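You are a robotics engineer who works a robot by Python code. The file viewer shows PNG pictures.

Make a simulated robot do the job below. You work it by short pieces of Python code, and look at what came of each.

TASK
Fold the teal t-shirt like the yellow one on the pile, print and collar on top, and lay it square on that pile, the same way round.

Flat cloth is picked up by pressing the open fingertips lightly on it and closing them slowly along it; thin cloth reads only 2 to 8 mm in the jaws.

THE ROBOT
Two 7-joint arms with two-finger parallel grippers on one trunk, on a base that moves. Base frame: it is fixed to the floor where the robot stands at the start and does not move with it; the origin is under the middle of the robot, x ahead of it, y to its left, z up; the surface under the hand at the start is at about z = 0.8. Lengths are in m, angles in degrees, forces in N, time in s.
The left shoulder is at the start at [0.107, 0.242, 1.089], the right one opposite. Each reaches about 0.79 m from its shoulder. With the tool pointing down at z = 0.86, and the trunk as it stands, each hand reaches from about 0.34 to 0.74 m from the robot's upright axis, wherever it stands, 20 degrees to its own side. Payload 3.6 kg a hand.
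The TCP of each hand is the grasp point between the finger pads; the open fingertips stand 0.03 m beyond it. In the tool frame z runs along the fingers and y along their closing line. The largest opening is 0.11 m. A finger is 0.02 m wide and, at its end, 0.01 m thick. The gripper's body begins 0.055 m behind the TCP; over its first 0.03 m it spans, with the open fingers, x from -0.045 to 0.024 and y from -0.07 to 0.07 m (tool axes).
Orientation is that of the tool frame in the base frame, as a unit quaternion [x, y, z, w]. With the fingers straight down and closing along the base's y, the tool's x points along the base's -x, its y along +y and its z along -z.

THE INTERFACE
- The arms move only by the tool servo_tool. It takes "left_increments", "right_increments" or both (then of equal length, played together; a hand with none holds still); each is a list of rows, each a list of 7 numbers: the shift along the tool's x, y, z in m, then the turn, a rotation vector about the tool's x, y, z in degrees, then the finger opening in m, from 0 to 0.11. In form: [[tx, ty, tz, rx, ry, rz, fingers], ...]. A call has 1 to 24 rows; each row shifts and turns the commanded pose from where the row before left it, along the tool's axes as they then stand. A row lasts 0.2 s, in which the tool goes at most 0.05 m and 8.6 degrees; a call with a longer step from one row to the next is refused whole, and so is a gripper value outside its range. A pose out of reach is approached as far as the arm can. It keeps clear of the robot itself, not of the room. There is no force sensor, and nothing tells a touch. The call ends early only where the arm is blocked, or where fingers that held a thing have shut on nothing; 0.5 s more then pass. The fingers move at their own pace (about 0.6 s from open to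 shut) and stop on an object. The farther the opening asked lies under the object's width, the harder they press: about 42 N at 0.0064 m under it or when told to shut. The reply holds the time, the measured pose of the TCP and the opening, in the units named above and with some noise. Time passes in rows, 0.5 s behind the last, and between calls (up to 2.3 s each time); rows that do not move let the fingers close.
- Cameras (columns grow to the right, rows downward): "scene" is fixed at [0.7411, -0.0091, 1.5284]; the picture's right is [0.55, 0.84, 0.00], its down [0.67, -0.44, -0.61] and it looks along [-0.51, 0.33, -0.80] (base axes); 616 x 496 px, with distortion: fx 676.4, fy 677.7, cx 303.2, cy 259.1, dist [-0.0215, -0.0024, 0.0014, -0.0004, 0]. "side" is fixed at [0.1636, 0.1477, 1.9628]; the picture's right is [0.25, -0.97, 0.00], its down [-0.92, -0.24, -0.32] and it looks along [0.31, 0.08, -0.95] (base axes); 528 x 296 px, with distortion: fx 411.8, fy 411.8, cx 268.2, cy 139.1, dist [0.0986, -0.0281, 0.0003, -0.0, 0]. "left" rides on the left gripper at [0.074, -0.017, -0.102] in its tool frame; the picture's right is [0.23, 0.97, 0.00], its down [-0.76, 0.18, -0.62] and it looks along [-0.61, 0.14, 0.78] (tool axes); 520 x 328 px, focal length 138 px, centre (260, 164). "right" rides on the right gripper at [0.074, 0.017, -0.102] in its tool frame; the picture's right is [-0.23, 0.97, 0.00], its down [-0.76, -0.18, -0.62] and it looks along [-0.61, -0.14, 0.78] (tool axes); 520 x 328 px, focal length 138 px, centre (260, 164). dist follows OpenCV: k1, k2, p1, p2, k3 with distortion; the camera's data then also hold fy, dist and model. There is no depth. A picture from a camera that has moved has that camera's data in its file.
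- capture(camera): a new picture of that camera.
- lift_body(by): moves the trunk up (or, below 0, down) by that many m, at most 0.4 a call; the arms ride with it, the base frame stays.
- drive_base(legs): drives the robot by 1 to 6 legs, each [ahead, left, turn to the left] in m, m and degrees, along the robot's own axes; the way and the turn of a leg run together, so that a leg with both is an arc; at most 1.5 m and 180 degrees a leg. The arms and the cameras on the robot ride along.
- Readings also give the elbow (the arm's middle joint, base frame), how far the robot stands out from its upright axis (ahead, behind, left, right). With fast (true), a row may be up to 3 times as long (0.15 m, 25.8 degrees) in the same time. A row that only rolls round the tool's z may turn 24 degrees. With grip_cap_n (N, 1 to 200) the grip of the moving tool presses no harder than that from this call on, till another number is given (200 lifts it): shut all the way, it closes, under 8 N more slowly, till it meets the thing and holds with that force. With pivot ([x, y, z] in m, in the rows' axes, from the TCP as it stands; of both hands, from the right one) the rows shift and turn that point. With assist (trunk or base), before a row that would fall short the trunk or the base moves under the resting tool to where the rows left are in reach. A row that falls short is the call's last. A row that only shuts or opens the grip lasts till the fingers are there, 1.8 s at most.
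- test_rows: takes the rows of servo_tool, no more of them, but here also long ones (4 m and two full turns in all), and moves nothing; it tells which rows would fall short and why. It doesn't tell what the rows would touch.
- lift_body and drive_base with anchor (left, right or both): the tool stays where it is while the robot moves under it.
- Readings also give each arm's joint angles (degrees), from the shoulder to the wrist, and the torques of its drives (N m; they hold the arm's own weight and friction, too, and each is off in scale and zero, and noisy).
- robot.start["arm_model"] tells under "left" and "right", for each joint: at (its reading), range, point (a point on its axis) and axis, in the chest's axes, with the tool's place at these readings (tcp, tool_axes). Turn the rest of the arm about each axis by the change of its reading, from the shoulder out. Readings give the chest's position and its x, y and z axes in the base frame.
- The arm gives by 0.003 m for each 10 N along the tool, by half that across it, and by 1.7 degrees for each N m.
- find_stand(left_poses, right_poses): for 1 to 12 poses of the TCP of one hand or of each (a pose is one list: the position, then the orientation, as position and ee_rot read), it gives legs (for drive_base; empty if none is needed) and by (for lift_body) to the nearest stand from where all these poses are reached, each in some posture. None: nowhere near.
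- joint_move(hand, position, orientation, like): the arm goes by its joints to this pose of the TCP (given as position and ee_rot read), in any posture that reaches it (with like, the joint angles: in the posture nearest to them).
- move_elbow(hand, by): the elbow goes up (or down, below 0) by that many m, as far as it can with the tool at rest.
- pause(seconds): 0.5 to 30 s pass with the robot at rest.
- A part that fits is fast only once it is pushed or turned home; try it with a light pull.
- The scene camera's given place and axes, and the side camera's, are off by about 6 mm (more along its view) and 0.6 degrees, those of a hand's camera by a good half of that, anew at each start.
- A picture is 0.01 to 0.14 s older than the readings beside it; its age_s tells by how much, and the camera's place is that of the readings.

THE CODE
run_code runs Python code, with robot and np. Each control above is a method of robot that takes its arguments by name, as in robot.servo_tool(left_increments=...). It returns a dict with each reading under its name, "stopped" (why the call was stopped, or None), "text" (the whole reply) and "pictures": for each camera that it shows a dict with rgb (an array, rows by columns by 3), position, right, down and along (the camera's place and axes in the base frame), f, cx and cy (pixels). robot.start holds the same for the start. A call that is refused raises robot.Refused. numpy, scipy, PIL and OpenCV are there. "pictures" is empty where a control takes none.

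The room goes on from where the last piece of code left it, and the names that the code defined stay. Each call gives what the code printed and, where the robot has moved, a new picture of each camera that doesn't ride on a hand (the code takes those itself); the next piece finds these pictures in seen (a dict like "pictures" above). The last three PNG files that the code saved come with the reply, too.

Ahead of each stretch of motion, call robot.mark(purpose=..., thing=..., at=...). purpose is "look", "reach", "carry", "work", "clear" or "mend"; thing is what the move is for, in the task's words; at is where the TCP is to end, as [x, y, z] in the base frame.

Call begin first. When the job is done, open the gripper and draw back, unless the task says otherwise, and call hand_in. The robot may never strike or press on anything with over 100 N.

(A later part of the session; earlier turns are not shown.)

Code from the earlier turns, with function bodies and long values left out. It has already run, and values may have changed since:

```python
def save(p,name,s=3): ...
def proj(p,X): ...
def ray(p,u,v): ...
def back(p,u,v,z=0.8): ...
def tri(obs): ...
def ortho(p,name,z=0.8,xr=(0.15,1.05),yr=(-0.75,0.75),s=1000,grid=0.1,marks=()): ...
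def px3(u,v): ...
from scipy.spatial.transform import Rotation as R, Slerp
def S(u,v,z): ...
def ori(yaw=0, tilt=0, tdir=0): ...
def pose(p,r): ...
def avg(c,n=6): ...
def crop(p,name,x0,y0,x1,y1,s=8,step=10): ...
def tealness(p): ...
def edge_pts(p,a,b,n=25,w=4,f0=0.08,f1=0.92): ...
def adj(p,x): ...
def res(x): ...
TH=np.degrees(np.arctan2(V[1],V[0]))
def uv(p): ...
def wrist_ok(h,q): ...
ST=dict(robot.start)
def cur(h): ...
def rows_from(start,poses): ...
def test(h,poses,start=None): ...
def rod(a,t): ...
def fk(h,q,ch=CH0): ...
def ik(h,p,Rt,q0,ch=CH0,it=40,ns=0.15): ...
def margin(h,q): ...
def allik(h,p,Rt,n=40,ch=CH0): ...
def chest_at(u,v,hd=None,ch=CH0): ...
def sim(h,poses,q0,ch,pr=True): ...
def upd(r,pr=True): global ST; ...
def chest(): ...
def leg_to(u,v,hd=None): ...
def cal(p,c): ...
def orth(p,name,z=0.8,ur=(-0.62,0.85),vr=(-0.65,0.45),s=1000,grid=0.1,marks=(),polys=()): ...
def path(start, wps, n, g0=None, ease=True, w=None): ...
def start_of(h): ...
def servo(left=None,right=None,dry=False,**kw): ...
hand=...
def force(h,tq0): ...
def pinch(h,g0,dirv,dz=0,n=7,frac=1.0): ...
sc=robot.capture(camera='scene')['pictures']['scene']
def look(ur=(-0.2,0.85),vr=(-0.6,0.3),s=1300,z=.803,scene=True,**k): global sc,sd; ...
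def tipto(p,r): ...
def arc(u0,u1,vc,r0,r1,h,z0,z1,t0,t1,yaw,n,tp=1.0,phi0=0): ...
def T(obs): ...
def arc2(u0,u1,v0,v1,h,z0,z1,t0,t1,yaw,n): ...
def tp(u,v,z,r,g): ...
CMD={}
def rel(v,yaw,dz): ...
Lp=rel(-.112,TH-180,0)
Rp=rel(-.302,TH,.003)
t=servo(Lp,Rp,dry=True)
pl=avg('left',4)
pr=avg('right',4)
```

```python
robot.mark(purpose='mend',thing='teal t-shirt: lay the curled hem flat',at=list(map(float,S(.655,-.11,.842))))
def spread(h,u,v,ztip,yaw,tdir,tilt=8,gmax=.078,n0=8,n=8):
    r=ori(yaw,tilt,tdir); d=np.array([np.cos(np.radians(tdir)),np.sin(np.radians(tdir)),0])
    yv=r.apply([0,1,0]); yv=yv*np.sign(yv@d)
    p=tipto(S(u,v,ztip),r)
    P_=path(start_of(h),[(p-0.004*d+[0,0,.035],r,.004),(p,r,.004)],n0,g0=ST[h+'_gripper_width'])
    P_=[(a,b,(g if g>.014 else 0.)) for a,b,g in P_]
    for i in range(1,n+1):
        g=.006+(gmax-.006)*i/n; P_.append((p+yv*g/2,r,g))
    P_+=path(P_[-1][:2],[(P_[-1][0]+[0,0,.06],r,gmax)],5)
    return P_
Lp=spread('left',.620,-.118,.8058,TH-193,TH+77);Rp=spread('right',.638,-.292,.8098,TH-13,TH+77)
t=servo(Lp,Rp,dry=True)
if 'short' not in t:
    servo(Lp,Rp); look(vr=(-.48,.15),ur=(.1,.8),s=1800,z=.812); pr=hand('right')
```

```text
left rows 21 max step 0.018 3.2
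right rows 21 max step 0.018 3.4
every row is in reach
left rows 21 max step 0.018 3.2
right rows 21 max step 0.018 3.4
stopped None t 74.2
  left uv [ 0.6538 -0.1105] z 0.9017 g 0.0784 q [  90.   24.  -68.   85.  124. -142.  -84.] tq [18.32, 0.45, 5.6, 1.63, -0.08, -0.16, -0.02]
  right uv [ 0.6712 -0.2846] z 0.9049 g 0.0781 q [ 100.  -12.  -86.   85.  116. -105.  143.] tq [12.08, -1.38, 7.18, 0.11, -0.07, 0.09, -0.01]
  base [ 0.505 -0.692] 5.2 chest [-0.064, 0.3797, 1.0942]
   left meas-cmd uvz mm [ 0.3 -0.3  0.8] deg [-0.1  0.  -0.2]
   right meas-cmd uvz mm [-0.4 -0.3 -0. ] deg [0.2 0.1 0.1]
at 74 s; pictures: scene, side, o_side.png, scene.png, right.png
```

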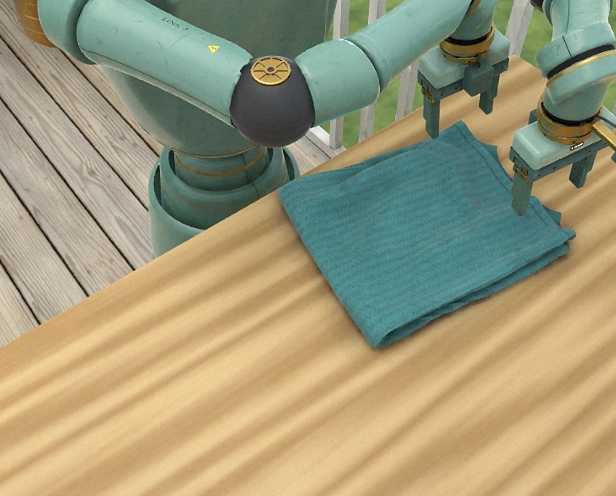

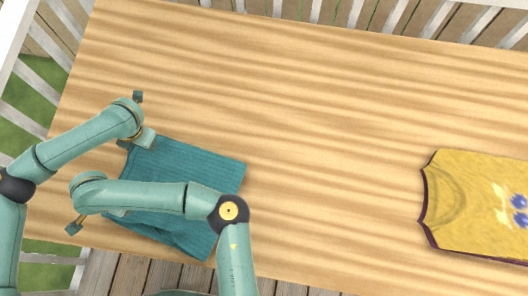

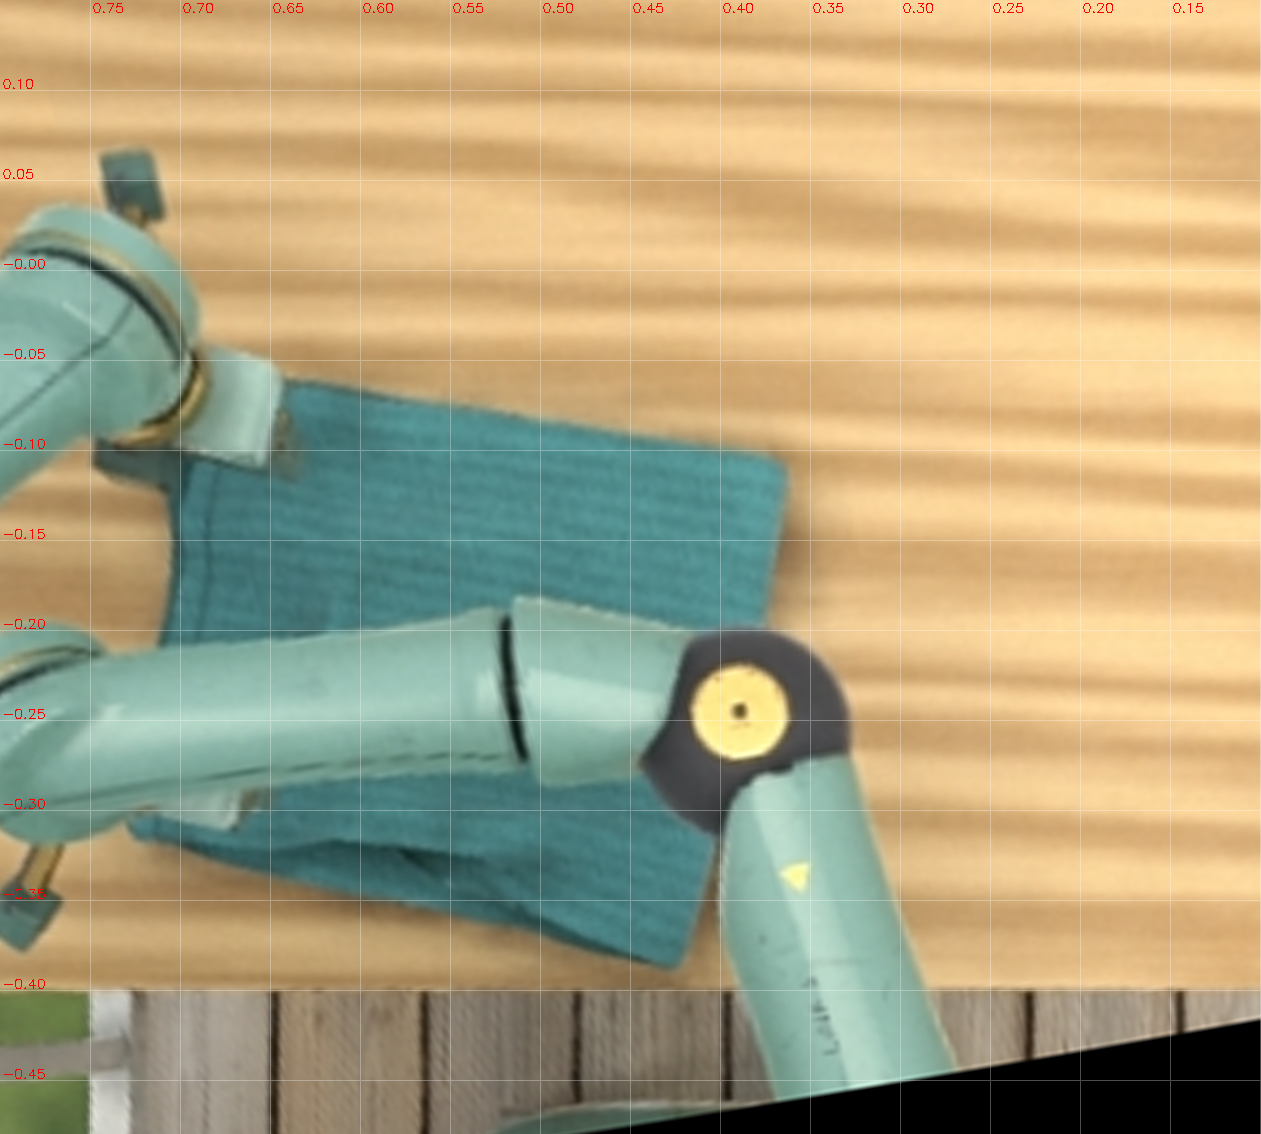

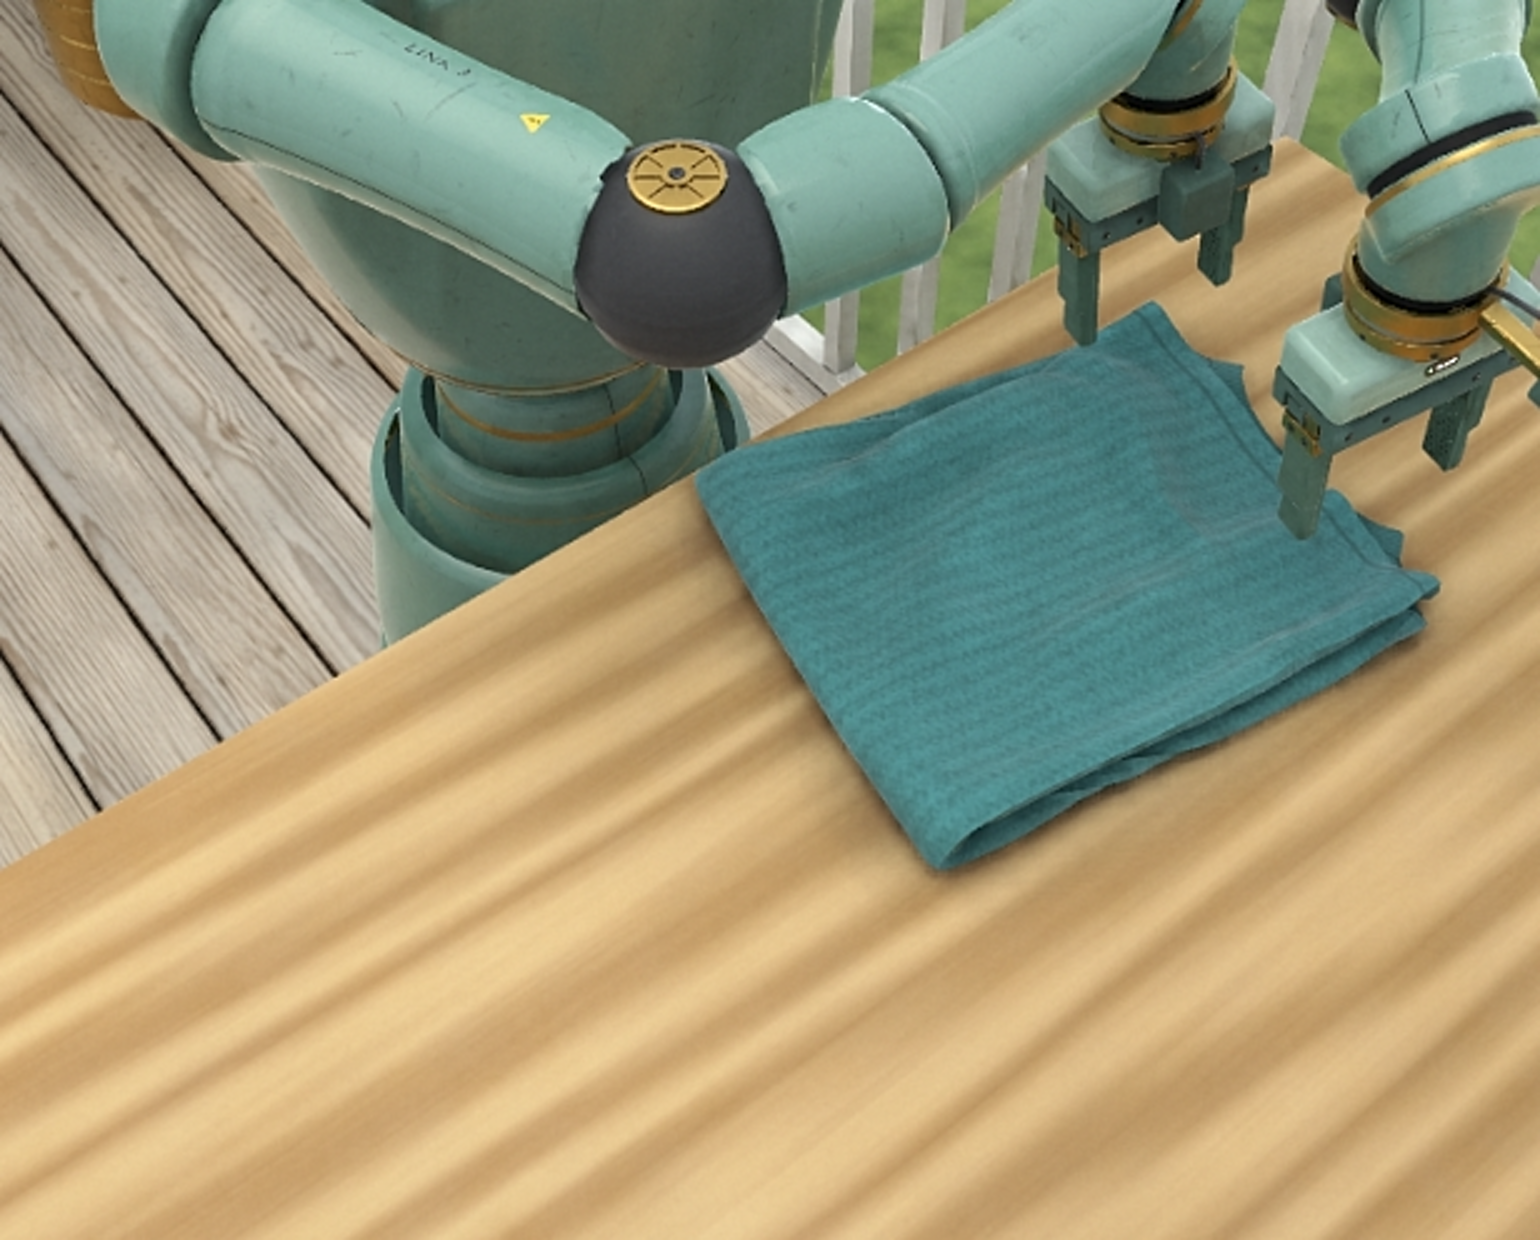

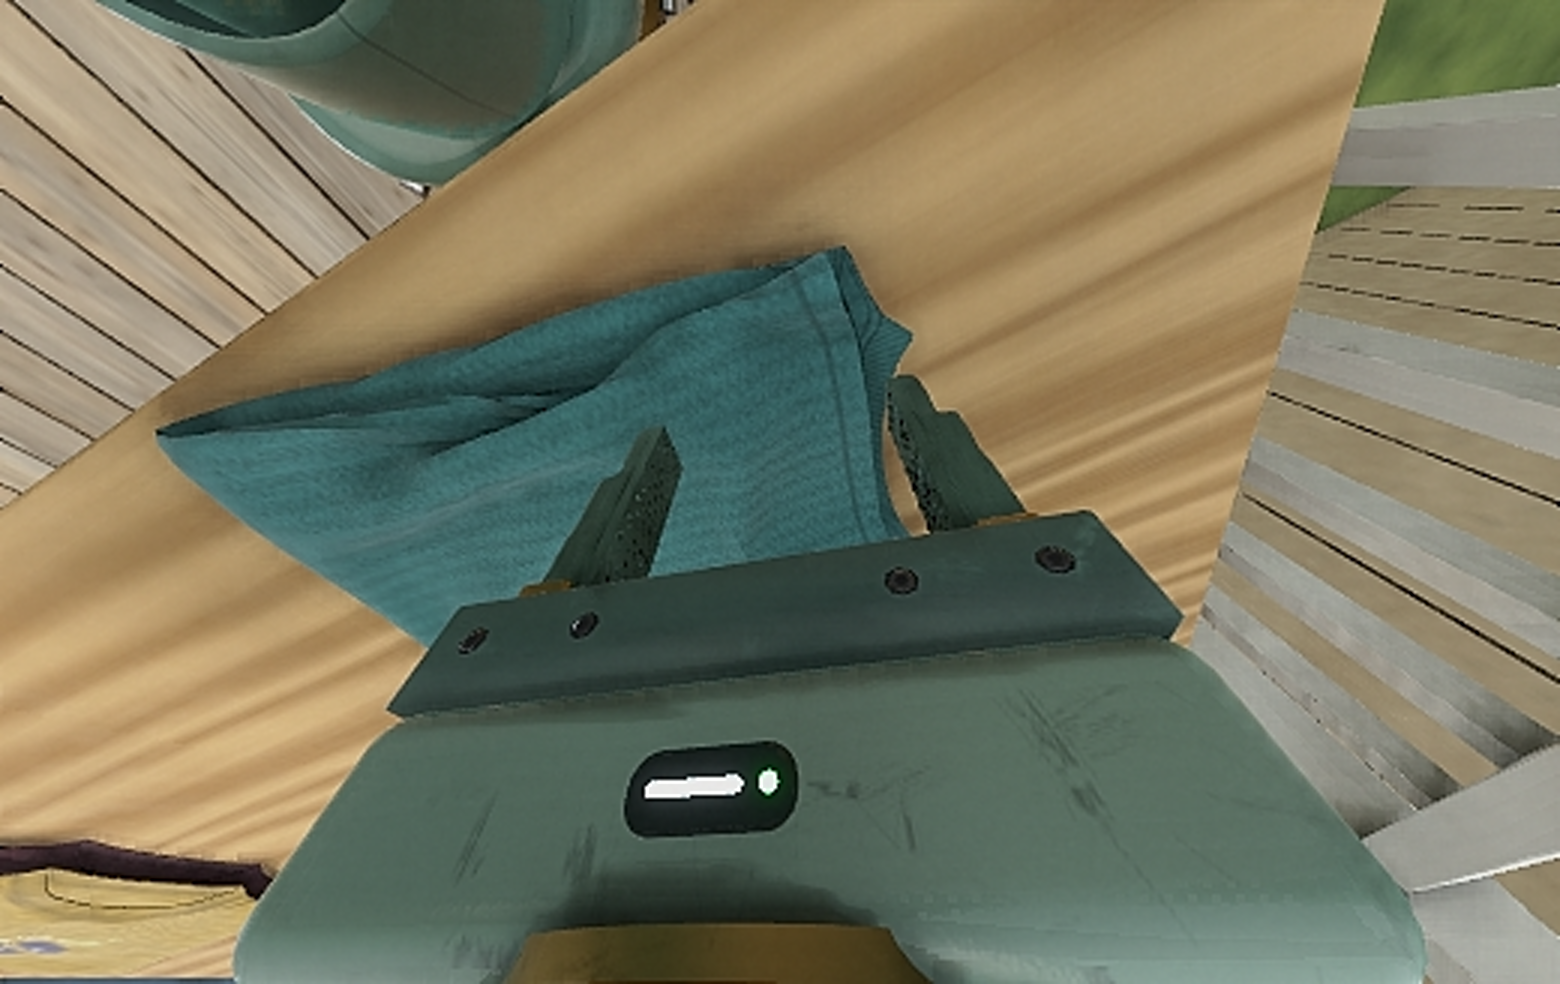

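```python
orth(sc,'a.png',z=.812,ur=(.3,.8),vr=(-.43,0),s=2400,grid=.05)
Z=np.array([0,0,1.])
aP=R.from_euler('z',TH+78,degrees=True).apply([1,0,0]); bP=np.array([aP[1],-aP[0],0])
cn=S(.424,-.387,0);cf=S(.364,-.106,0)
eN=cn+0.032*bP-0.003*aP; eF=cf-0.032*bP-0.003*aP
def grasp_pose(e,zt,yaw,g,tilt,d_in=.045):
    # inner fingertip's inner face d_in inside the edge, at height zt
    r=ori(yaw,tilt,TH+78); yv=r.apply([0,1,0]); yv=yv*np.sign(yv@aP)
    pin=e+d_in*aP+zt*Z
    return (tipto(pin-yv*g/2,r),r,g)
gL=grasp_pose(eF,.8035,TH-192,.05,6); gR=grasp_pose(eN,.8075,TH-12,.05,6)
print(uv(gL[0]),gL[0][2],uv(gR[0]),gR[0][2])
Lp=path(CMD['left'],[(gL[0]+.06*Z+.03*aP,gL[1],.05),(gL[0]+.012*Z,gL[1],.05)],13,g0=.078)+[(gL[0]+.005*Z,gL[1],.05),gL]
Rp=path(CMD['right'],[(gR[0]+.06*Z+.03*aP,gR[1],.05),(gR[0]+.012*Z,gR[1],.05)],13,g0=.078)+[(gR[0]+.005*Z,gR[1],.05),gR]
gs=np.linspace(.05,0,8)[1:]
Lc=[grasp_pose(eF,.8035,TH-192,max(g,.012),6+8*(1-g/.05))[:2]+(g,) for g in gs]
Rc=[grasp_pose(eN,.8075,TH-12,max(g,.012),6+8*(1-g/.05))[:2]+(g,) for g in gs]
t=servo(Lp+Lc,Rp+Rc,dry=True)
ch=chest()
sim('left',[Lp[-1],Lc[-1]],ST['left_joint angles'],ch);_=sim('right',[Rp[-1],Rc[-1]],ST['right_joint angles'],ch)
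```

```text
[ 0.38434832 -0.13438973] 0.8307224452793568 [ 0.43104197 -0.35278828] 0.8347224452793568
left rows 22 max step 0.032 1.1
right rows 22 max step 0.030 1.1
every row is in reach
   l [ 0.38 -0.13] 0.83 [  92.  -23.  -81.   34.  105. -114.  -97.] err 0.011 1.0 m 0.0 elb [ 0.6  -0.31] 1.04
   l [ 0.4  -0.13] 0.83 [  93.  -23.  -85.   29.  107. -118.  -96.] err 0.042 4.0 m 0.0 elb [ 0.6  -0.31] 1.04
   r [ 0.43 -0.35] 0.83 [  99.   30. -101.  136.  103.  -94.  147.] err 0.000 0.0 m 8.0 elb [ 0.13 -0.3 ] 1.06
   r [ 0.45 -0.35] 0.84 [ 94.  33. -97. 137.  95. -90. 144.] err 0.000 0.0 m 7.0 elb [ 0.12 -0.31] 1.04
at 74 s; pictures: scene, side, a.png
```

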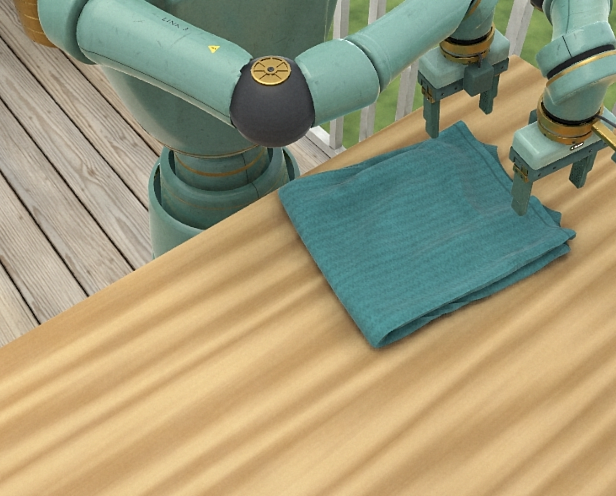

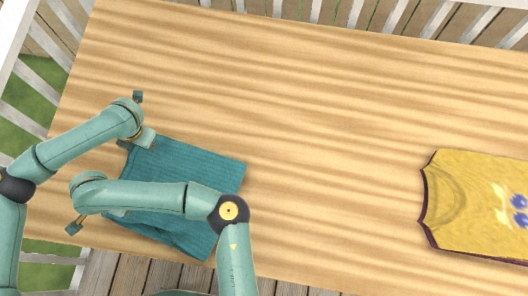

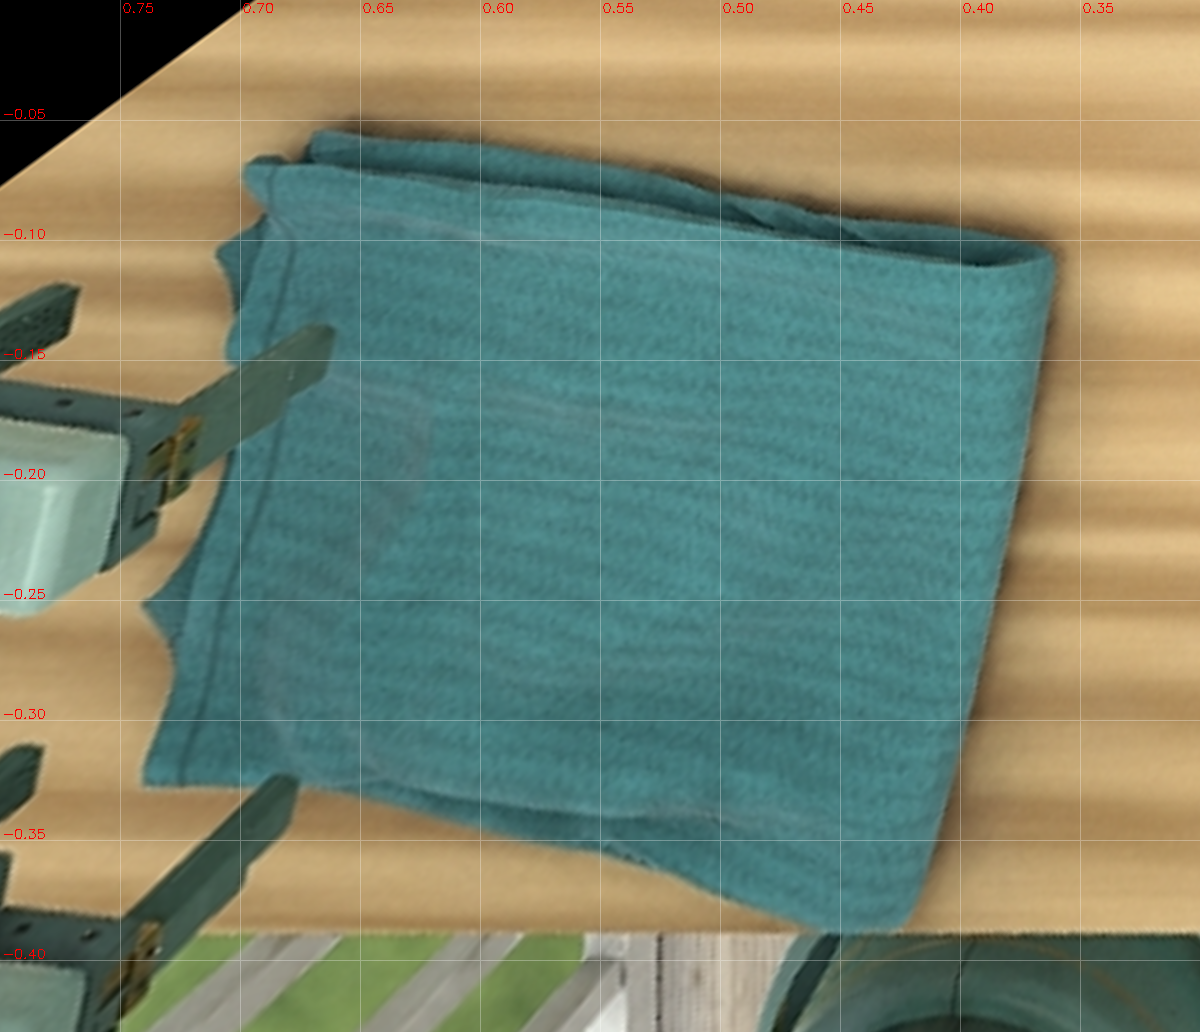

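```python
robot.mark(purpose='reach',thing='folded teal t-shirt, its folded end',at=list(map(float,gL[0])))
r=upd(robot.drive_base(legs=[leg_to(.395,-.70)])); CMD={}
gL=grasp_pose(eF,.8035,TH-192,.054,6); gR=grasp_pose(eN,.8075,TH-12,.054,6)
Lp=path(cur('left'),[(gL[0]+.055*Z+.025*aP,gL[1],.054),(gL[0]+.012*Z,gL[1],.054)],10,g0=.078)+[(gL[0]+.005*Z,gL[1],.054),gL]
Rp=path(cur('right'),[(gR[0]+.055*Z+.025*aP,gR[1],.054),(gR[0]+.012*Z,gR[1],.054)],10,g0=.078)+[(gR[0]+.005*Z,gR[1],.054),gR]
t=servo(Lp,Rp,dry=True)
if 'short' not in t:
    servo(Lp,Rp); pl=hand('left');pr=hand('right')
```

```text
stopped None t 75.9
  left uv [ 0.5401 -0.1172] z 0.9014 g 0.0784 q [  90.   24.  -68.   85.  124. -142.  -84.] tq [18.1, 0.89, 5.97, 2.15, -0.13, -0.09, -0.06]
  right uv [ 0.5592 -0.2906] z 0.9051 g 0.0781 q [ 100.  -12.  -86.   84.  117. -105.  142.] tq [12.44, -0.84, 7.32, 0.28, -0.03, 0.07, 0.02]
  base [ 0.395 -0.703] 4.3 chest [-0.0627, 0.2701, 1.0941]
left rows 12 max step 0.026 0.4
right rows 12 max step 0.024 0.4
every row is in reach
left rows 12 max step 0.026 0.4
right rows 12 max step 0.024 0.4
stopped None t 78.6
  left uv [ 0.3818 -0.1352] z 0.8328 g 0.0544 q [  83.   -1.  -70.   67.  106. -131.  -83.] tq [14.91, -2.0, 3.74, 2.12, 0.4, 0.3, 0.01]
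  right uv [ 0.4288 -0.3536] z 0.8364 g 0.0541 q [  94.    9.  -94.  119.  107. -102.  153.] tq [9.76, -0.08, 5.42, 1.05, -0.09, -0.07, 0.03]
  base [ 0.395 -0.703] 4.3 chest [-0.0637, 0.2695, 1.0947]
   left meas-cmd uvz mm [-0.6 -0.4  2.3] deg [ 0.2 -0.2 -0.2]
   right meas-cmd uvz mm [-0.3 -0.4  1.9] deg [ 0.4  0.  -0.1]
at 80 s; pictures: scene, side, left.png, right.png
```

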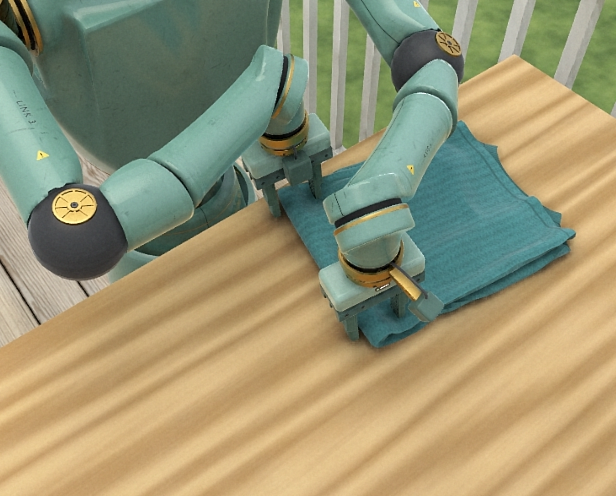

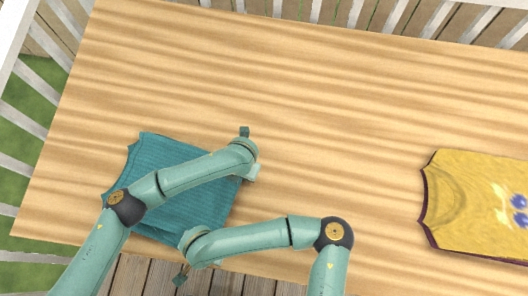

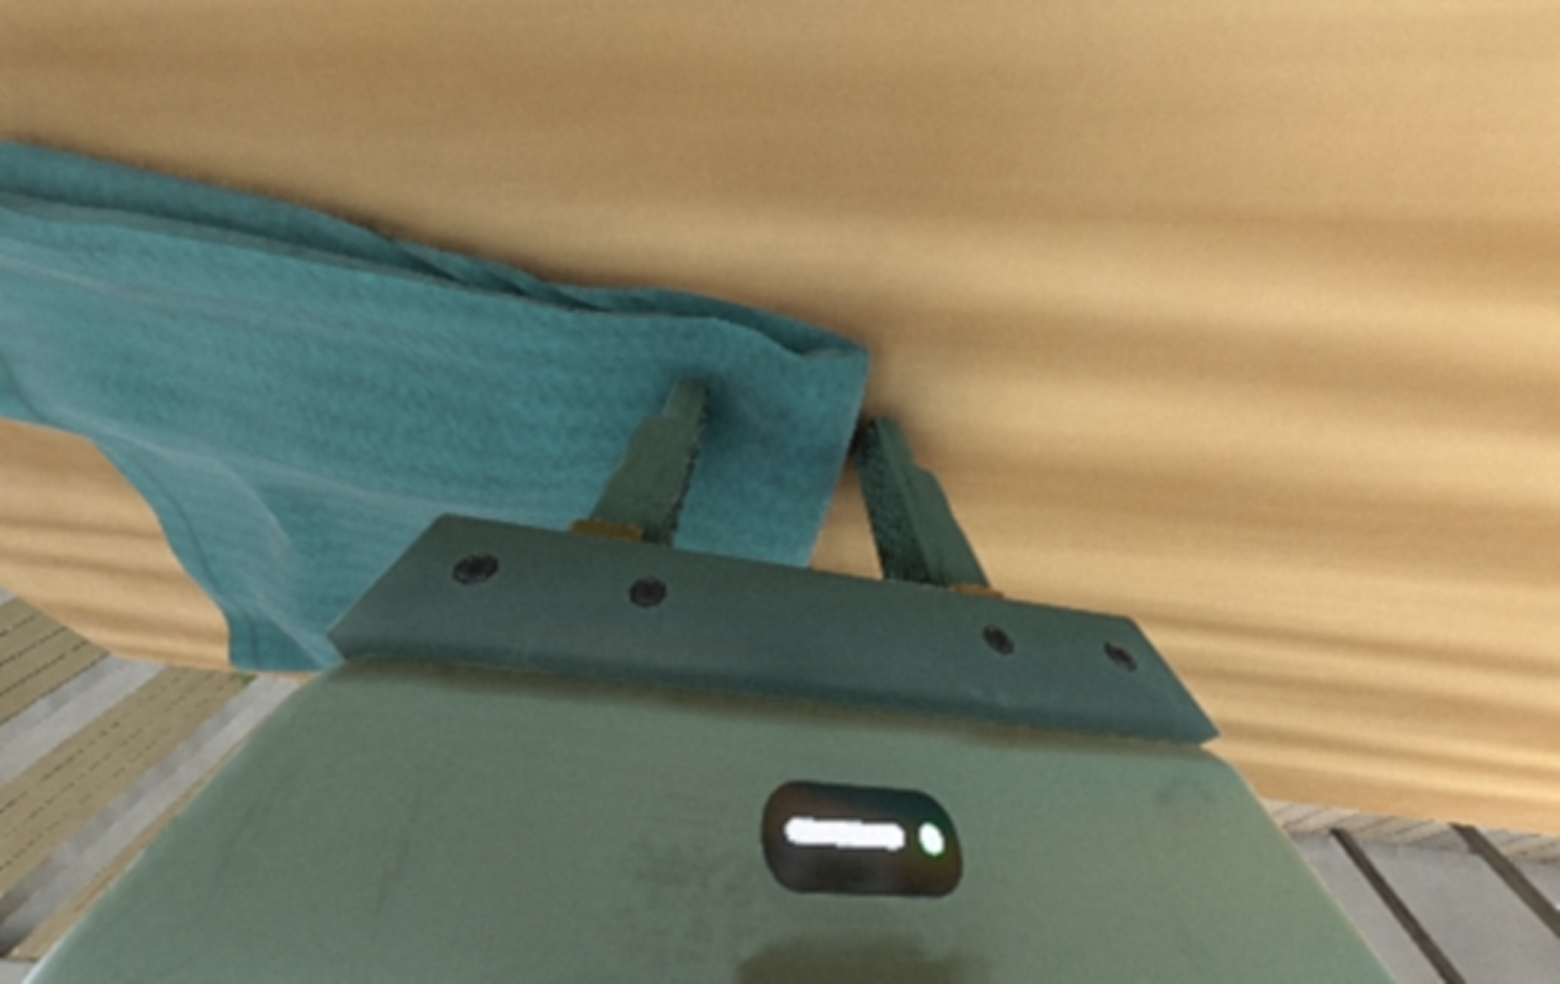

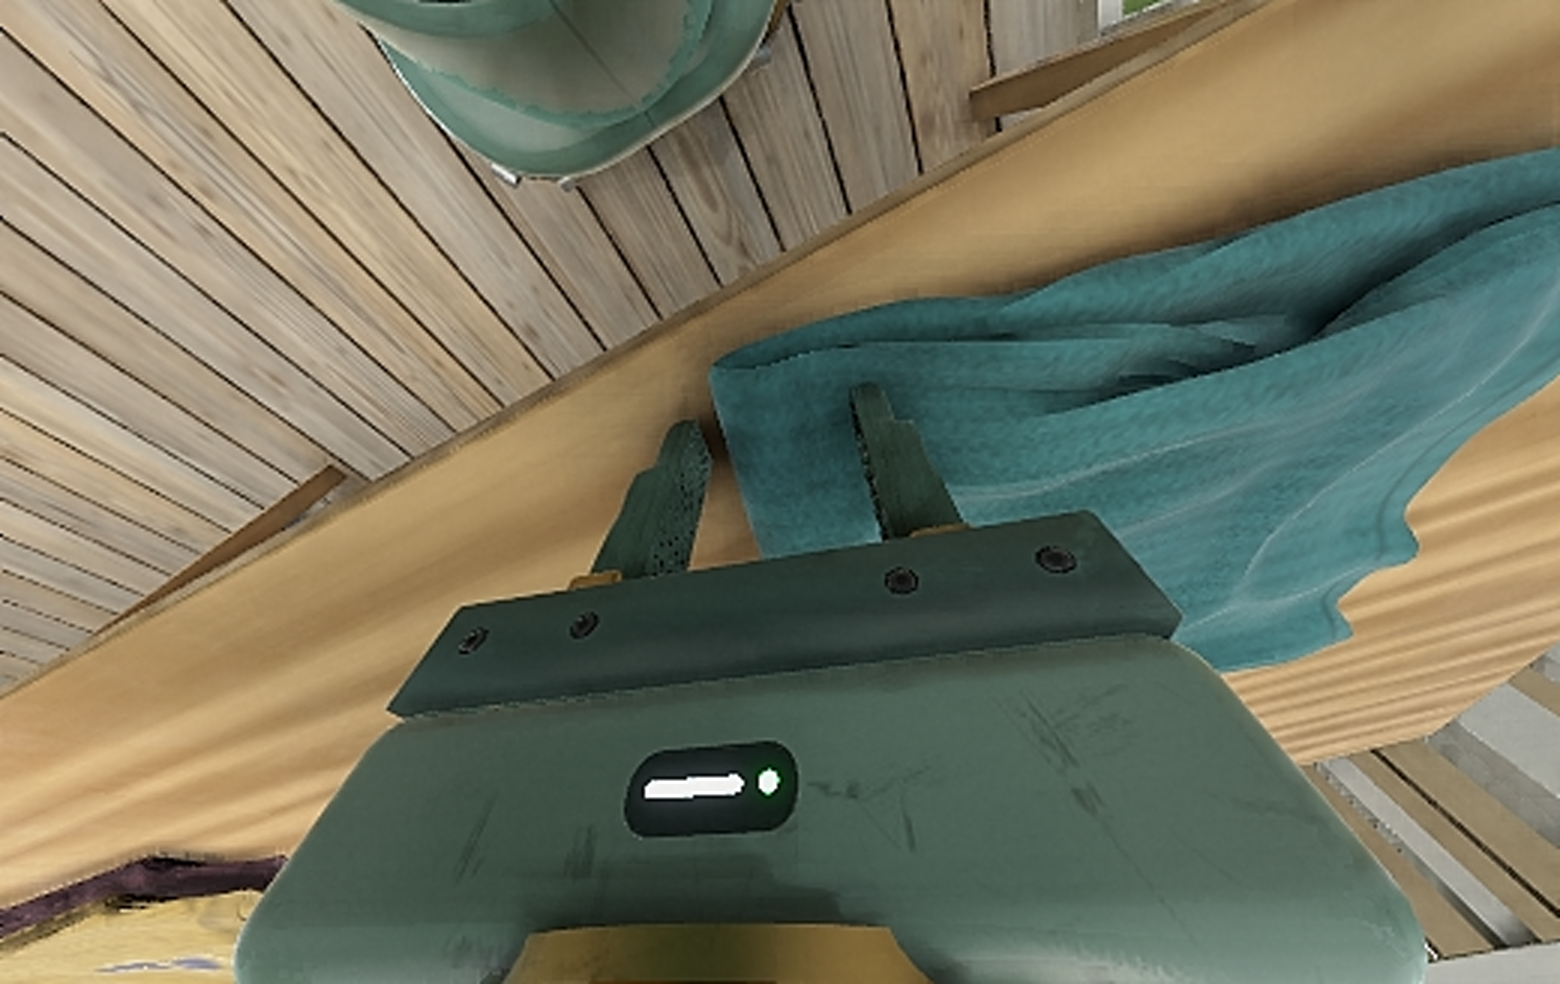

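```python
gs=list(np.linspace(.054,0,9)[1:])+[0]
Lc=[grasp_pose(eF,.8032,TH-192,max(g,.010),6+7*(1-g/.054))[:2]+(g,) for g in gs]
Rc=[grasp_pose(eN,.8070,TH-12,max(g,.010),6+7*(1-g/.054))[:2]+(g,) for g in gs]
servo(Lc,Rc); pl=hand('left');pr=hand('right'); sc=cal(avg('scene',2),'scene'); save(sc,'scene.png',2.5)
```

```text
left rows 9 max step 0.003 0.9
right rows 9 max step 0.003 0.9
stopped None t 82.6
  left uv [ 0.3984 -0.132 ] z 0.8337 g 0.0077 q [  85.   -1.  -74.   66.  108. -136.  -80.] tq [15.86, -0.16, 3.64, 1.47, -0.23, -0.28, 0.02]
  right uv [ 0.4457 -0.3489] z 0.8393 g 0.0077 q [ 91.  10. -92. 120.  99. -98. 151.] tq [7.98, -1.13, 3.77, 1.64, 0.29, 0.39, 0.0]
  base [ 0.395 -0.703] 4.3 chest [-0.0638, 0.269, 1.0945]
   left meas-cmd uvz mm [-1.9 -1.   2.4] deg [-0.1 -0.1  0. ]
   right meas-cmd uvz mm [-1.4  0.4  4.2] deg [ 0.1 -0.3 -0.2]
at 84 s; pictures: scene, side, left.png, right.png, scene.png
```

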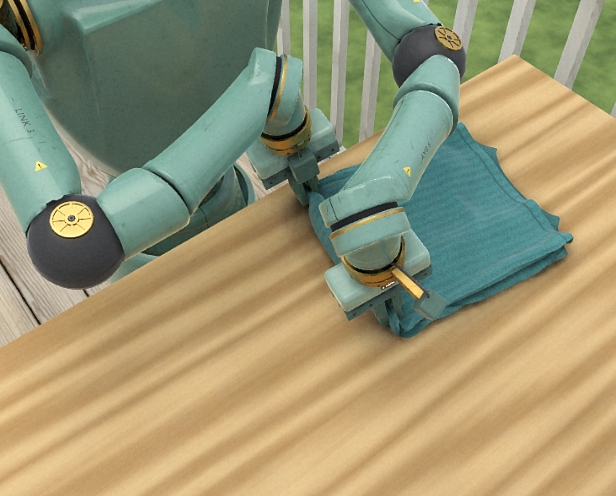

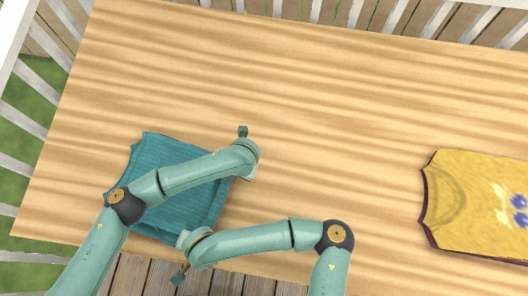

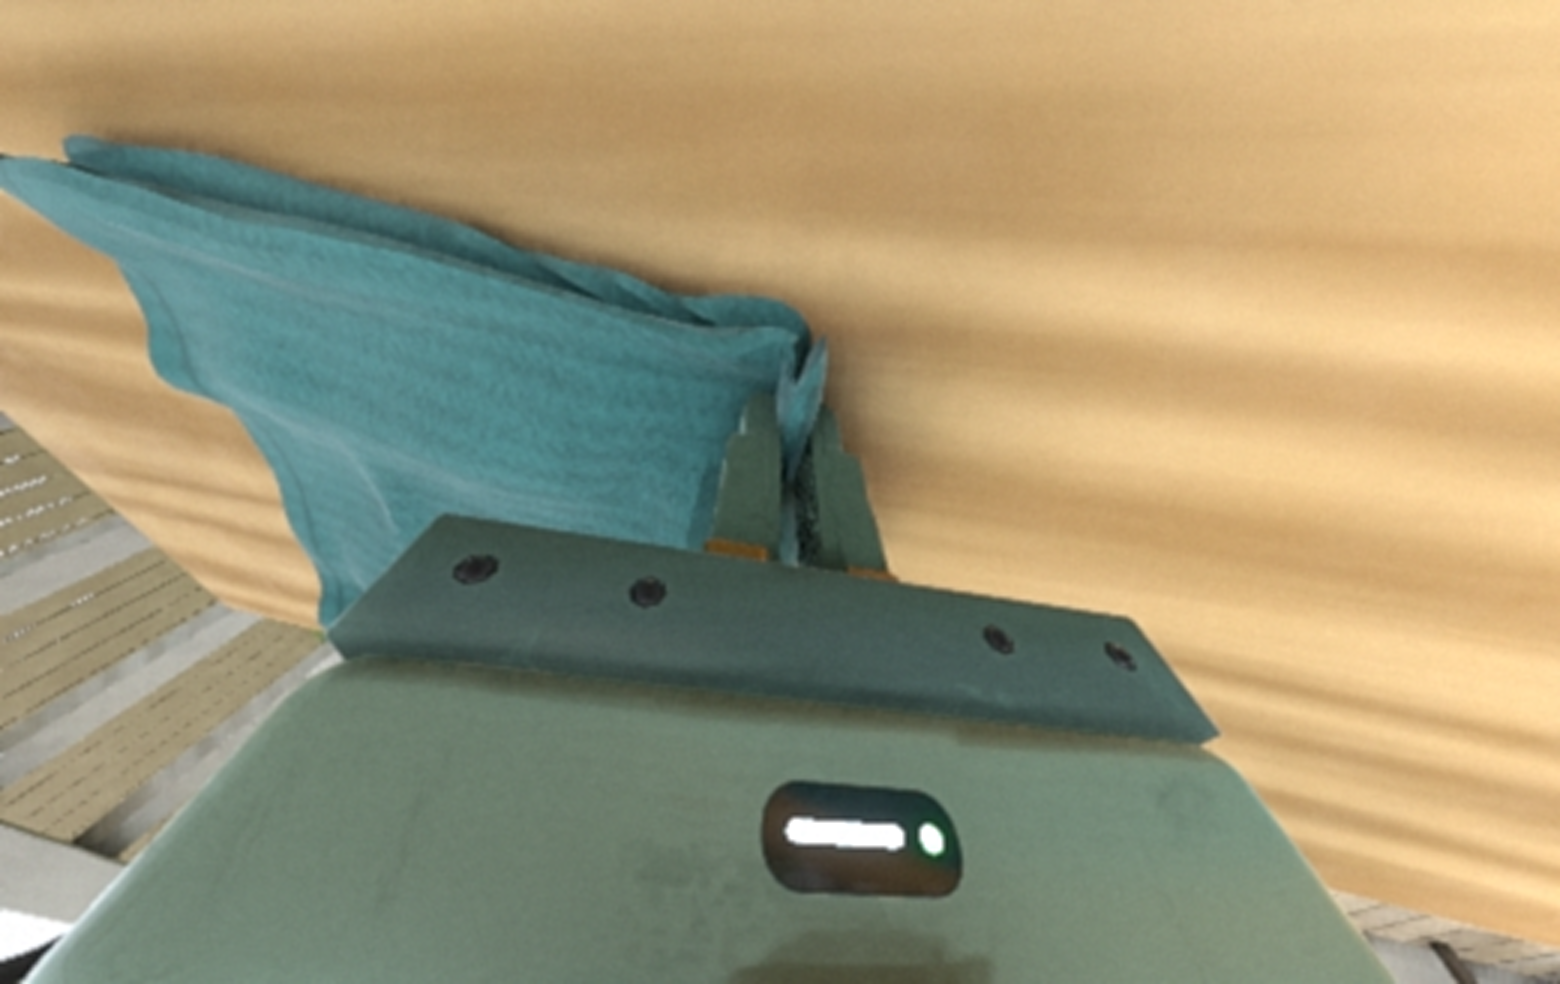

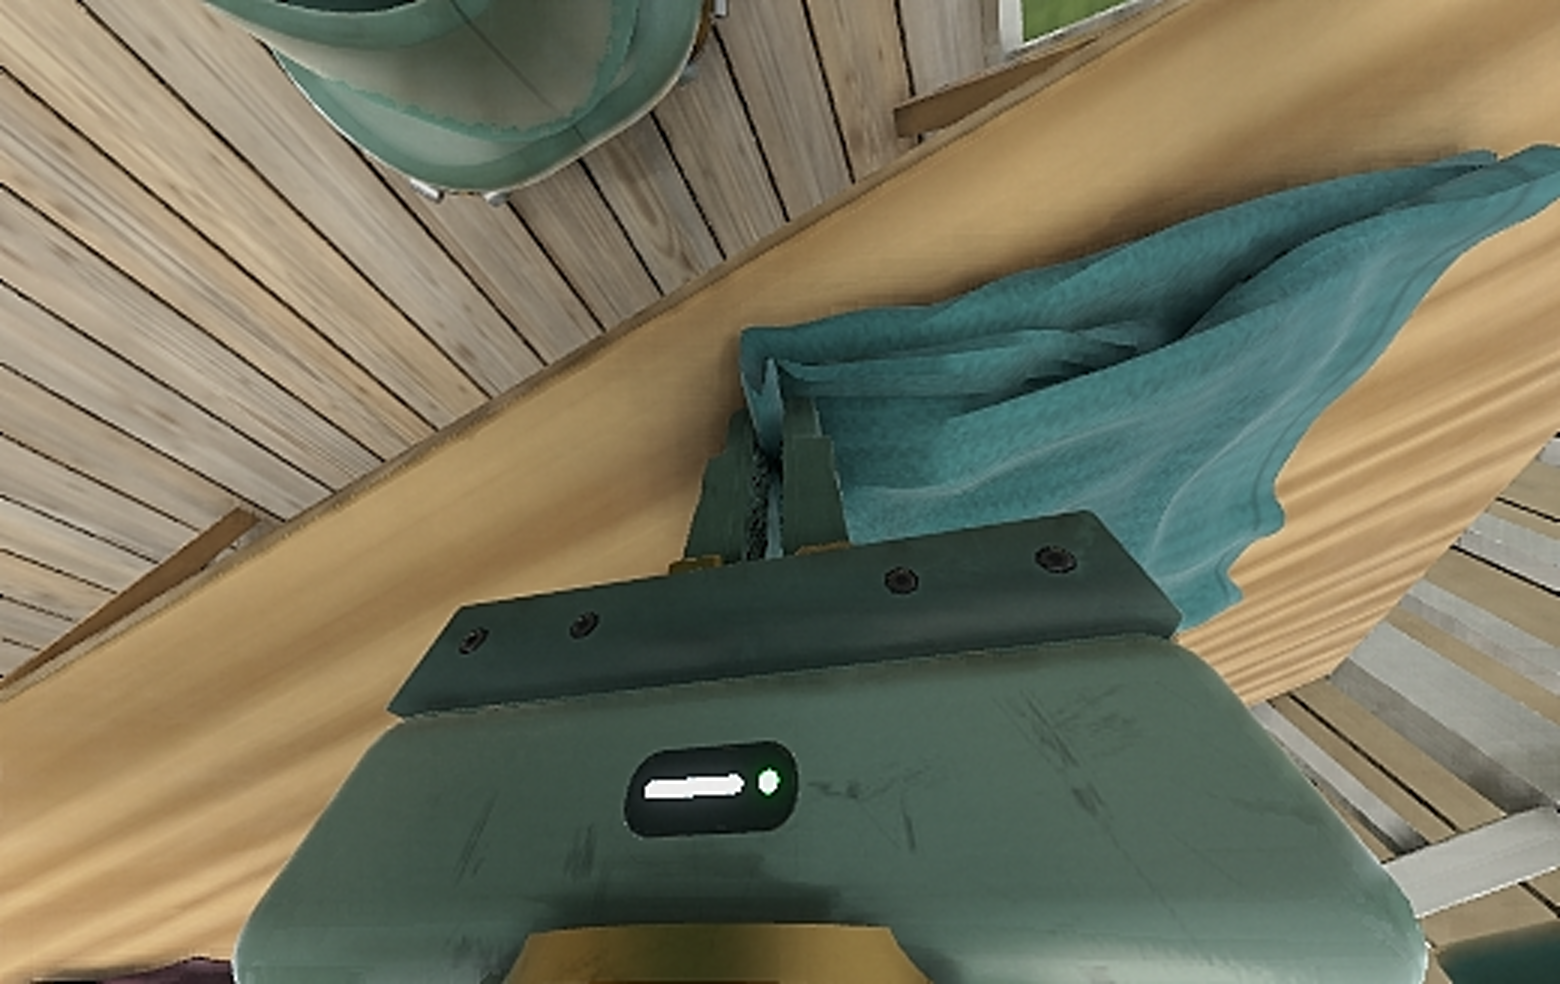

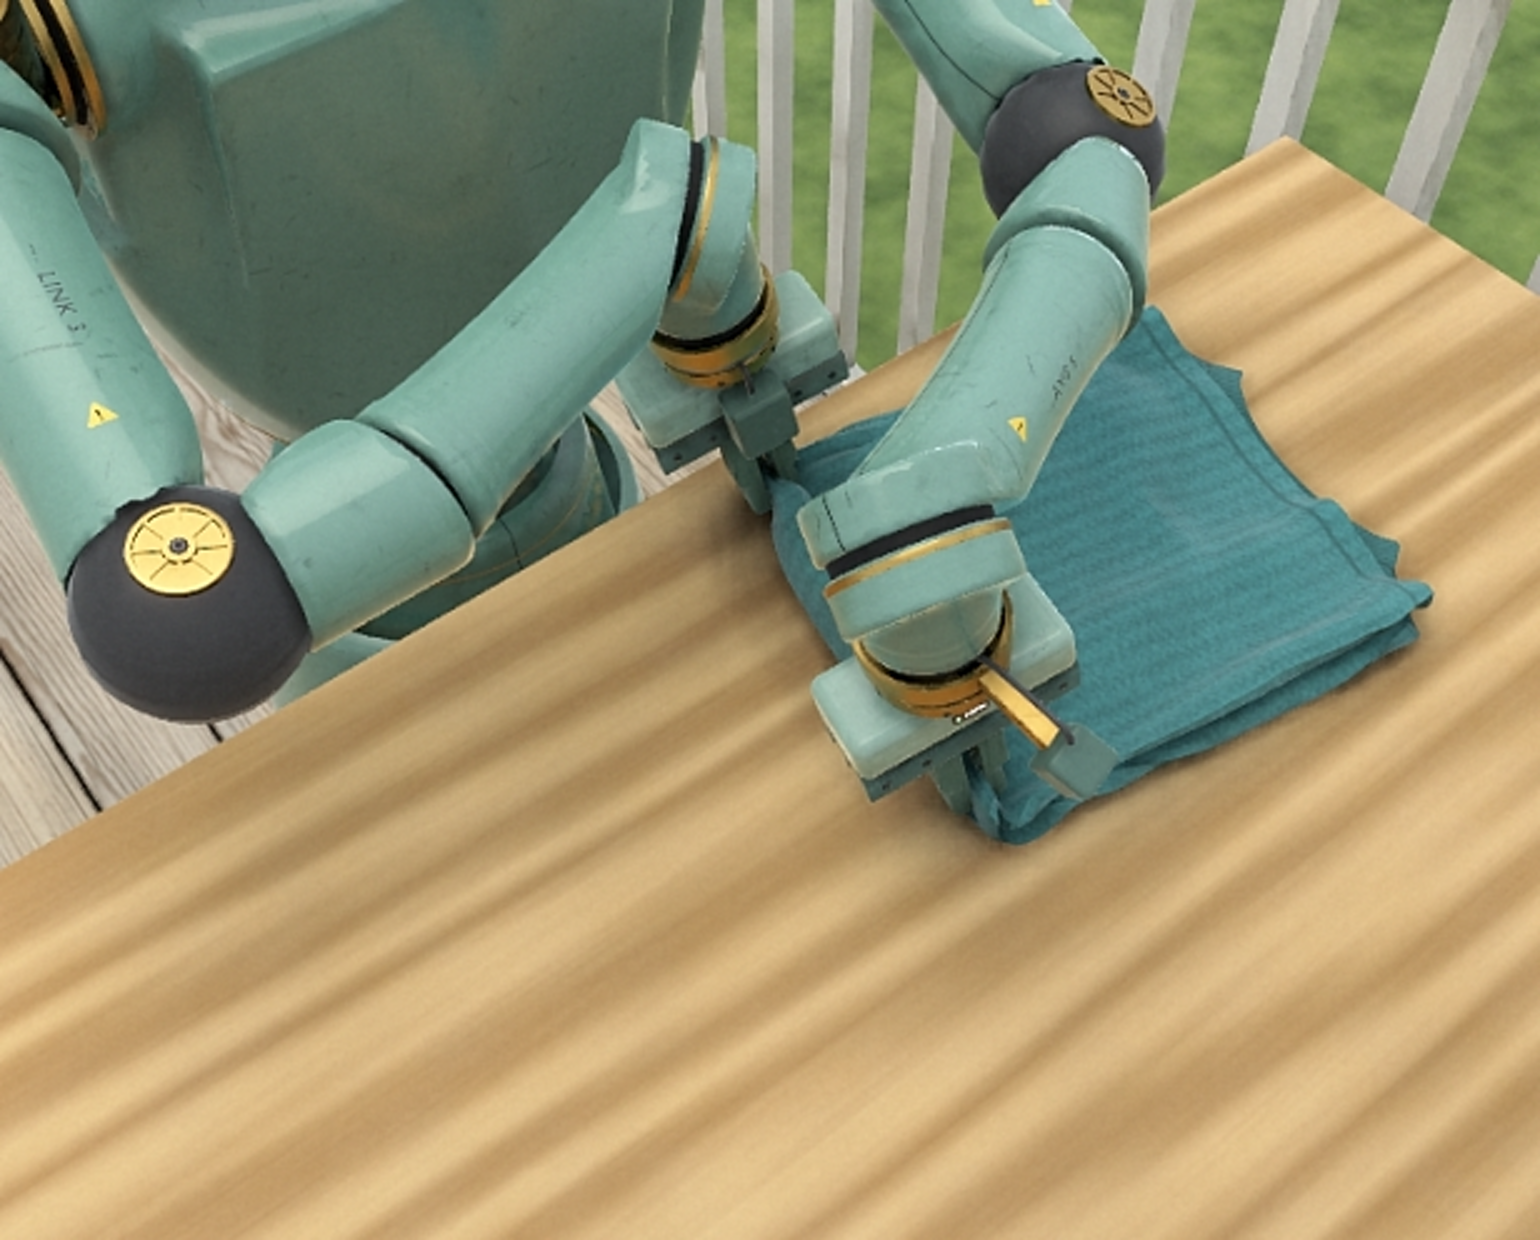

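```python
robot.mark(purpose='carry',thing='folded teal t-shirt',at=list(map(float,S(-.475,-.22,.86))))
pL=CMD['left'][0].copy();pR=CMD['right'][0].copy()
pL[2]=.992;pR[2]=.996
Lp=path(CMD['left'],[(pL+.02*aP,ori(TH-192),0)],10)
Rp=path(CMD['right'],[(pR+.02*aP,ori(TH-12),0)],10)
t=servo(Lp,Rp,dry=True)
if 'short' not in t:
    servo(Lp,Rp)
    if min(ST['left_gripper_width'],ST['right_gripper_width'])>.003:
        r=upd(robot.lift_body(by=.2)); CMD={}; print(r['text'])
    pl=hand('left');pr=hand('right'); sc=cal(avg('scene',2),'scene'); save(sc,'scene.png',2.5)
```

```text
left rows 10 max step 0.019 1.6
right rows 10 max step 0.020 1.6
every row is in reach
left rows 10 max step 0.019 1.6
right rows 10 max step 0.020 1.6
stopped None t 86.3
  left uv [ 0.4195 -0.1269] z 0.992 g 0.0074 q [ 103.    8.  -69.   72.  136. -140.  -75.] tq [19.39, 1.15, 5.65, 1.45, 0.06, 0.05, 0.01]
  right uv [ 0.4665 -0.3454] z 0.9965 g 0.0074 q [ 119.   -0.  -85.  105.  142. -110.  154.] tq [11.34, 1.16, 7.3, -1.82, 0.02, 0.04, -0.03]
  base [ 0.395 -0.703] 4.3 chest [-0.063, 0.2696, 1.0945]
   left meas-cmd uvz mm [-0.5 -0.   0. ] deg [ 0.2 -0.  -0.1]
   right meas-cmd uvz mm [-0.1 -0.2  0.5] deg [ 0.3 -0.1 -0.2]
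stopped None t 89.3
  left uv [ 0.4194 -0.1262] z 1.191 g 0.0074 q [  94.   -2.  -65.   45.  124. -137.  -95.] tq [20.35, 1.17, 4.49, 2.24, -0.02, 0.03, -0.01]
  right uv [ 0.466  -0.3448] z 1.1948 g 0.0074 q [ 125.   -1. -104.   94.  147.  -89.  126.] tq [12.41, 3.23, 6.34, -3.04, 0.0, 0.09, -0.01]
  base [ 0.395 -0.703] 4.3 chest [-0.1246, 0.2648, 1.2935]
time_s: 89.3
left_position: [0.4194, 0.337, 1.191]
left_ee_rot: [0.998, -0.063, -0.001, 0.001]
left_gripper_width: 0.0074
left_joint angles: [93.9, -2.0, -65.2, 45.3, 123.8, -137.0, -95.4]
left_joint torques: [20.35, 1.17, 4.49, 2.24, -0.02, 0.03, -0.01]
left_elbow: [0.188, 0.4938, 1.305]
right_position: [0.1976, 0.3647, 1.1948]
right_ee_rot: [0.064, 0.998, 0.0, 0.0]
right_gripper_width: 0.0074
right_joint angles: [124.7, -1.3, -104.2, 94.2, 146.9, -89.3, 125.6]
right_joint torques: [12.41, 3.23, 6.34, -3.04, 0.0, 0.09, -0.01]
right_elbow: [0.1801, 0.0821, 1.445]
trunk travel left (down, up): [-0.407, 0.356]
robot x, y, heading: [-0.1532, 0.2636, 4.3]
stands out: [0.68, 0.32, 0.3, 0.3]
chest position: [-0.1246, 0.2648, 1.2935]
chest axes: [[0.9945, 0.0786, -0.0698], [-0.0788, 0.9969, 0.0001], [0.0696, 0.0054, 0.9976]]
at 91 s; pictures: scene, side, left.png, right.png, scene.png
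```

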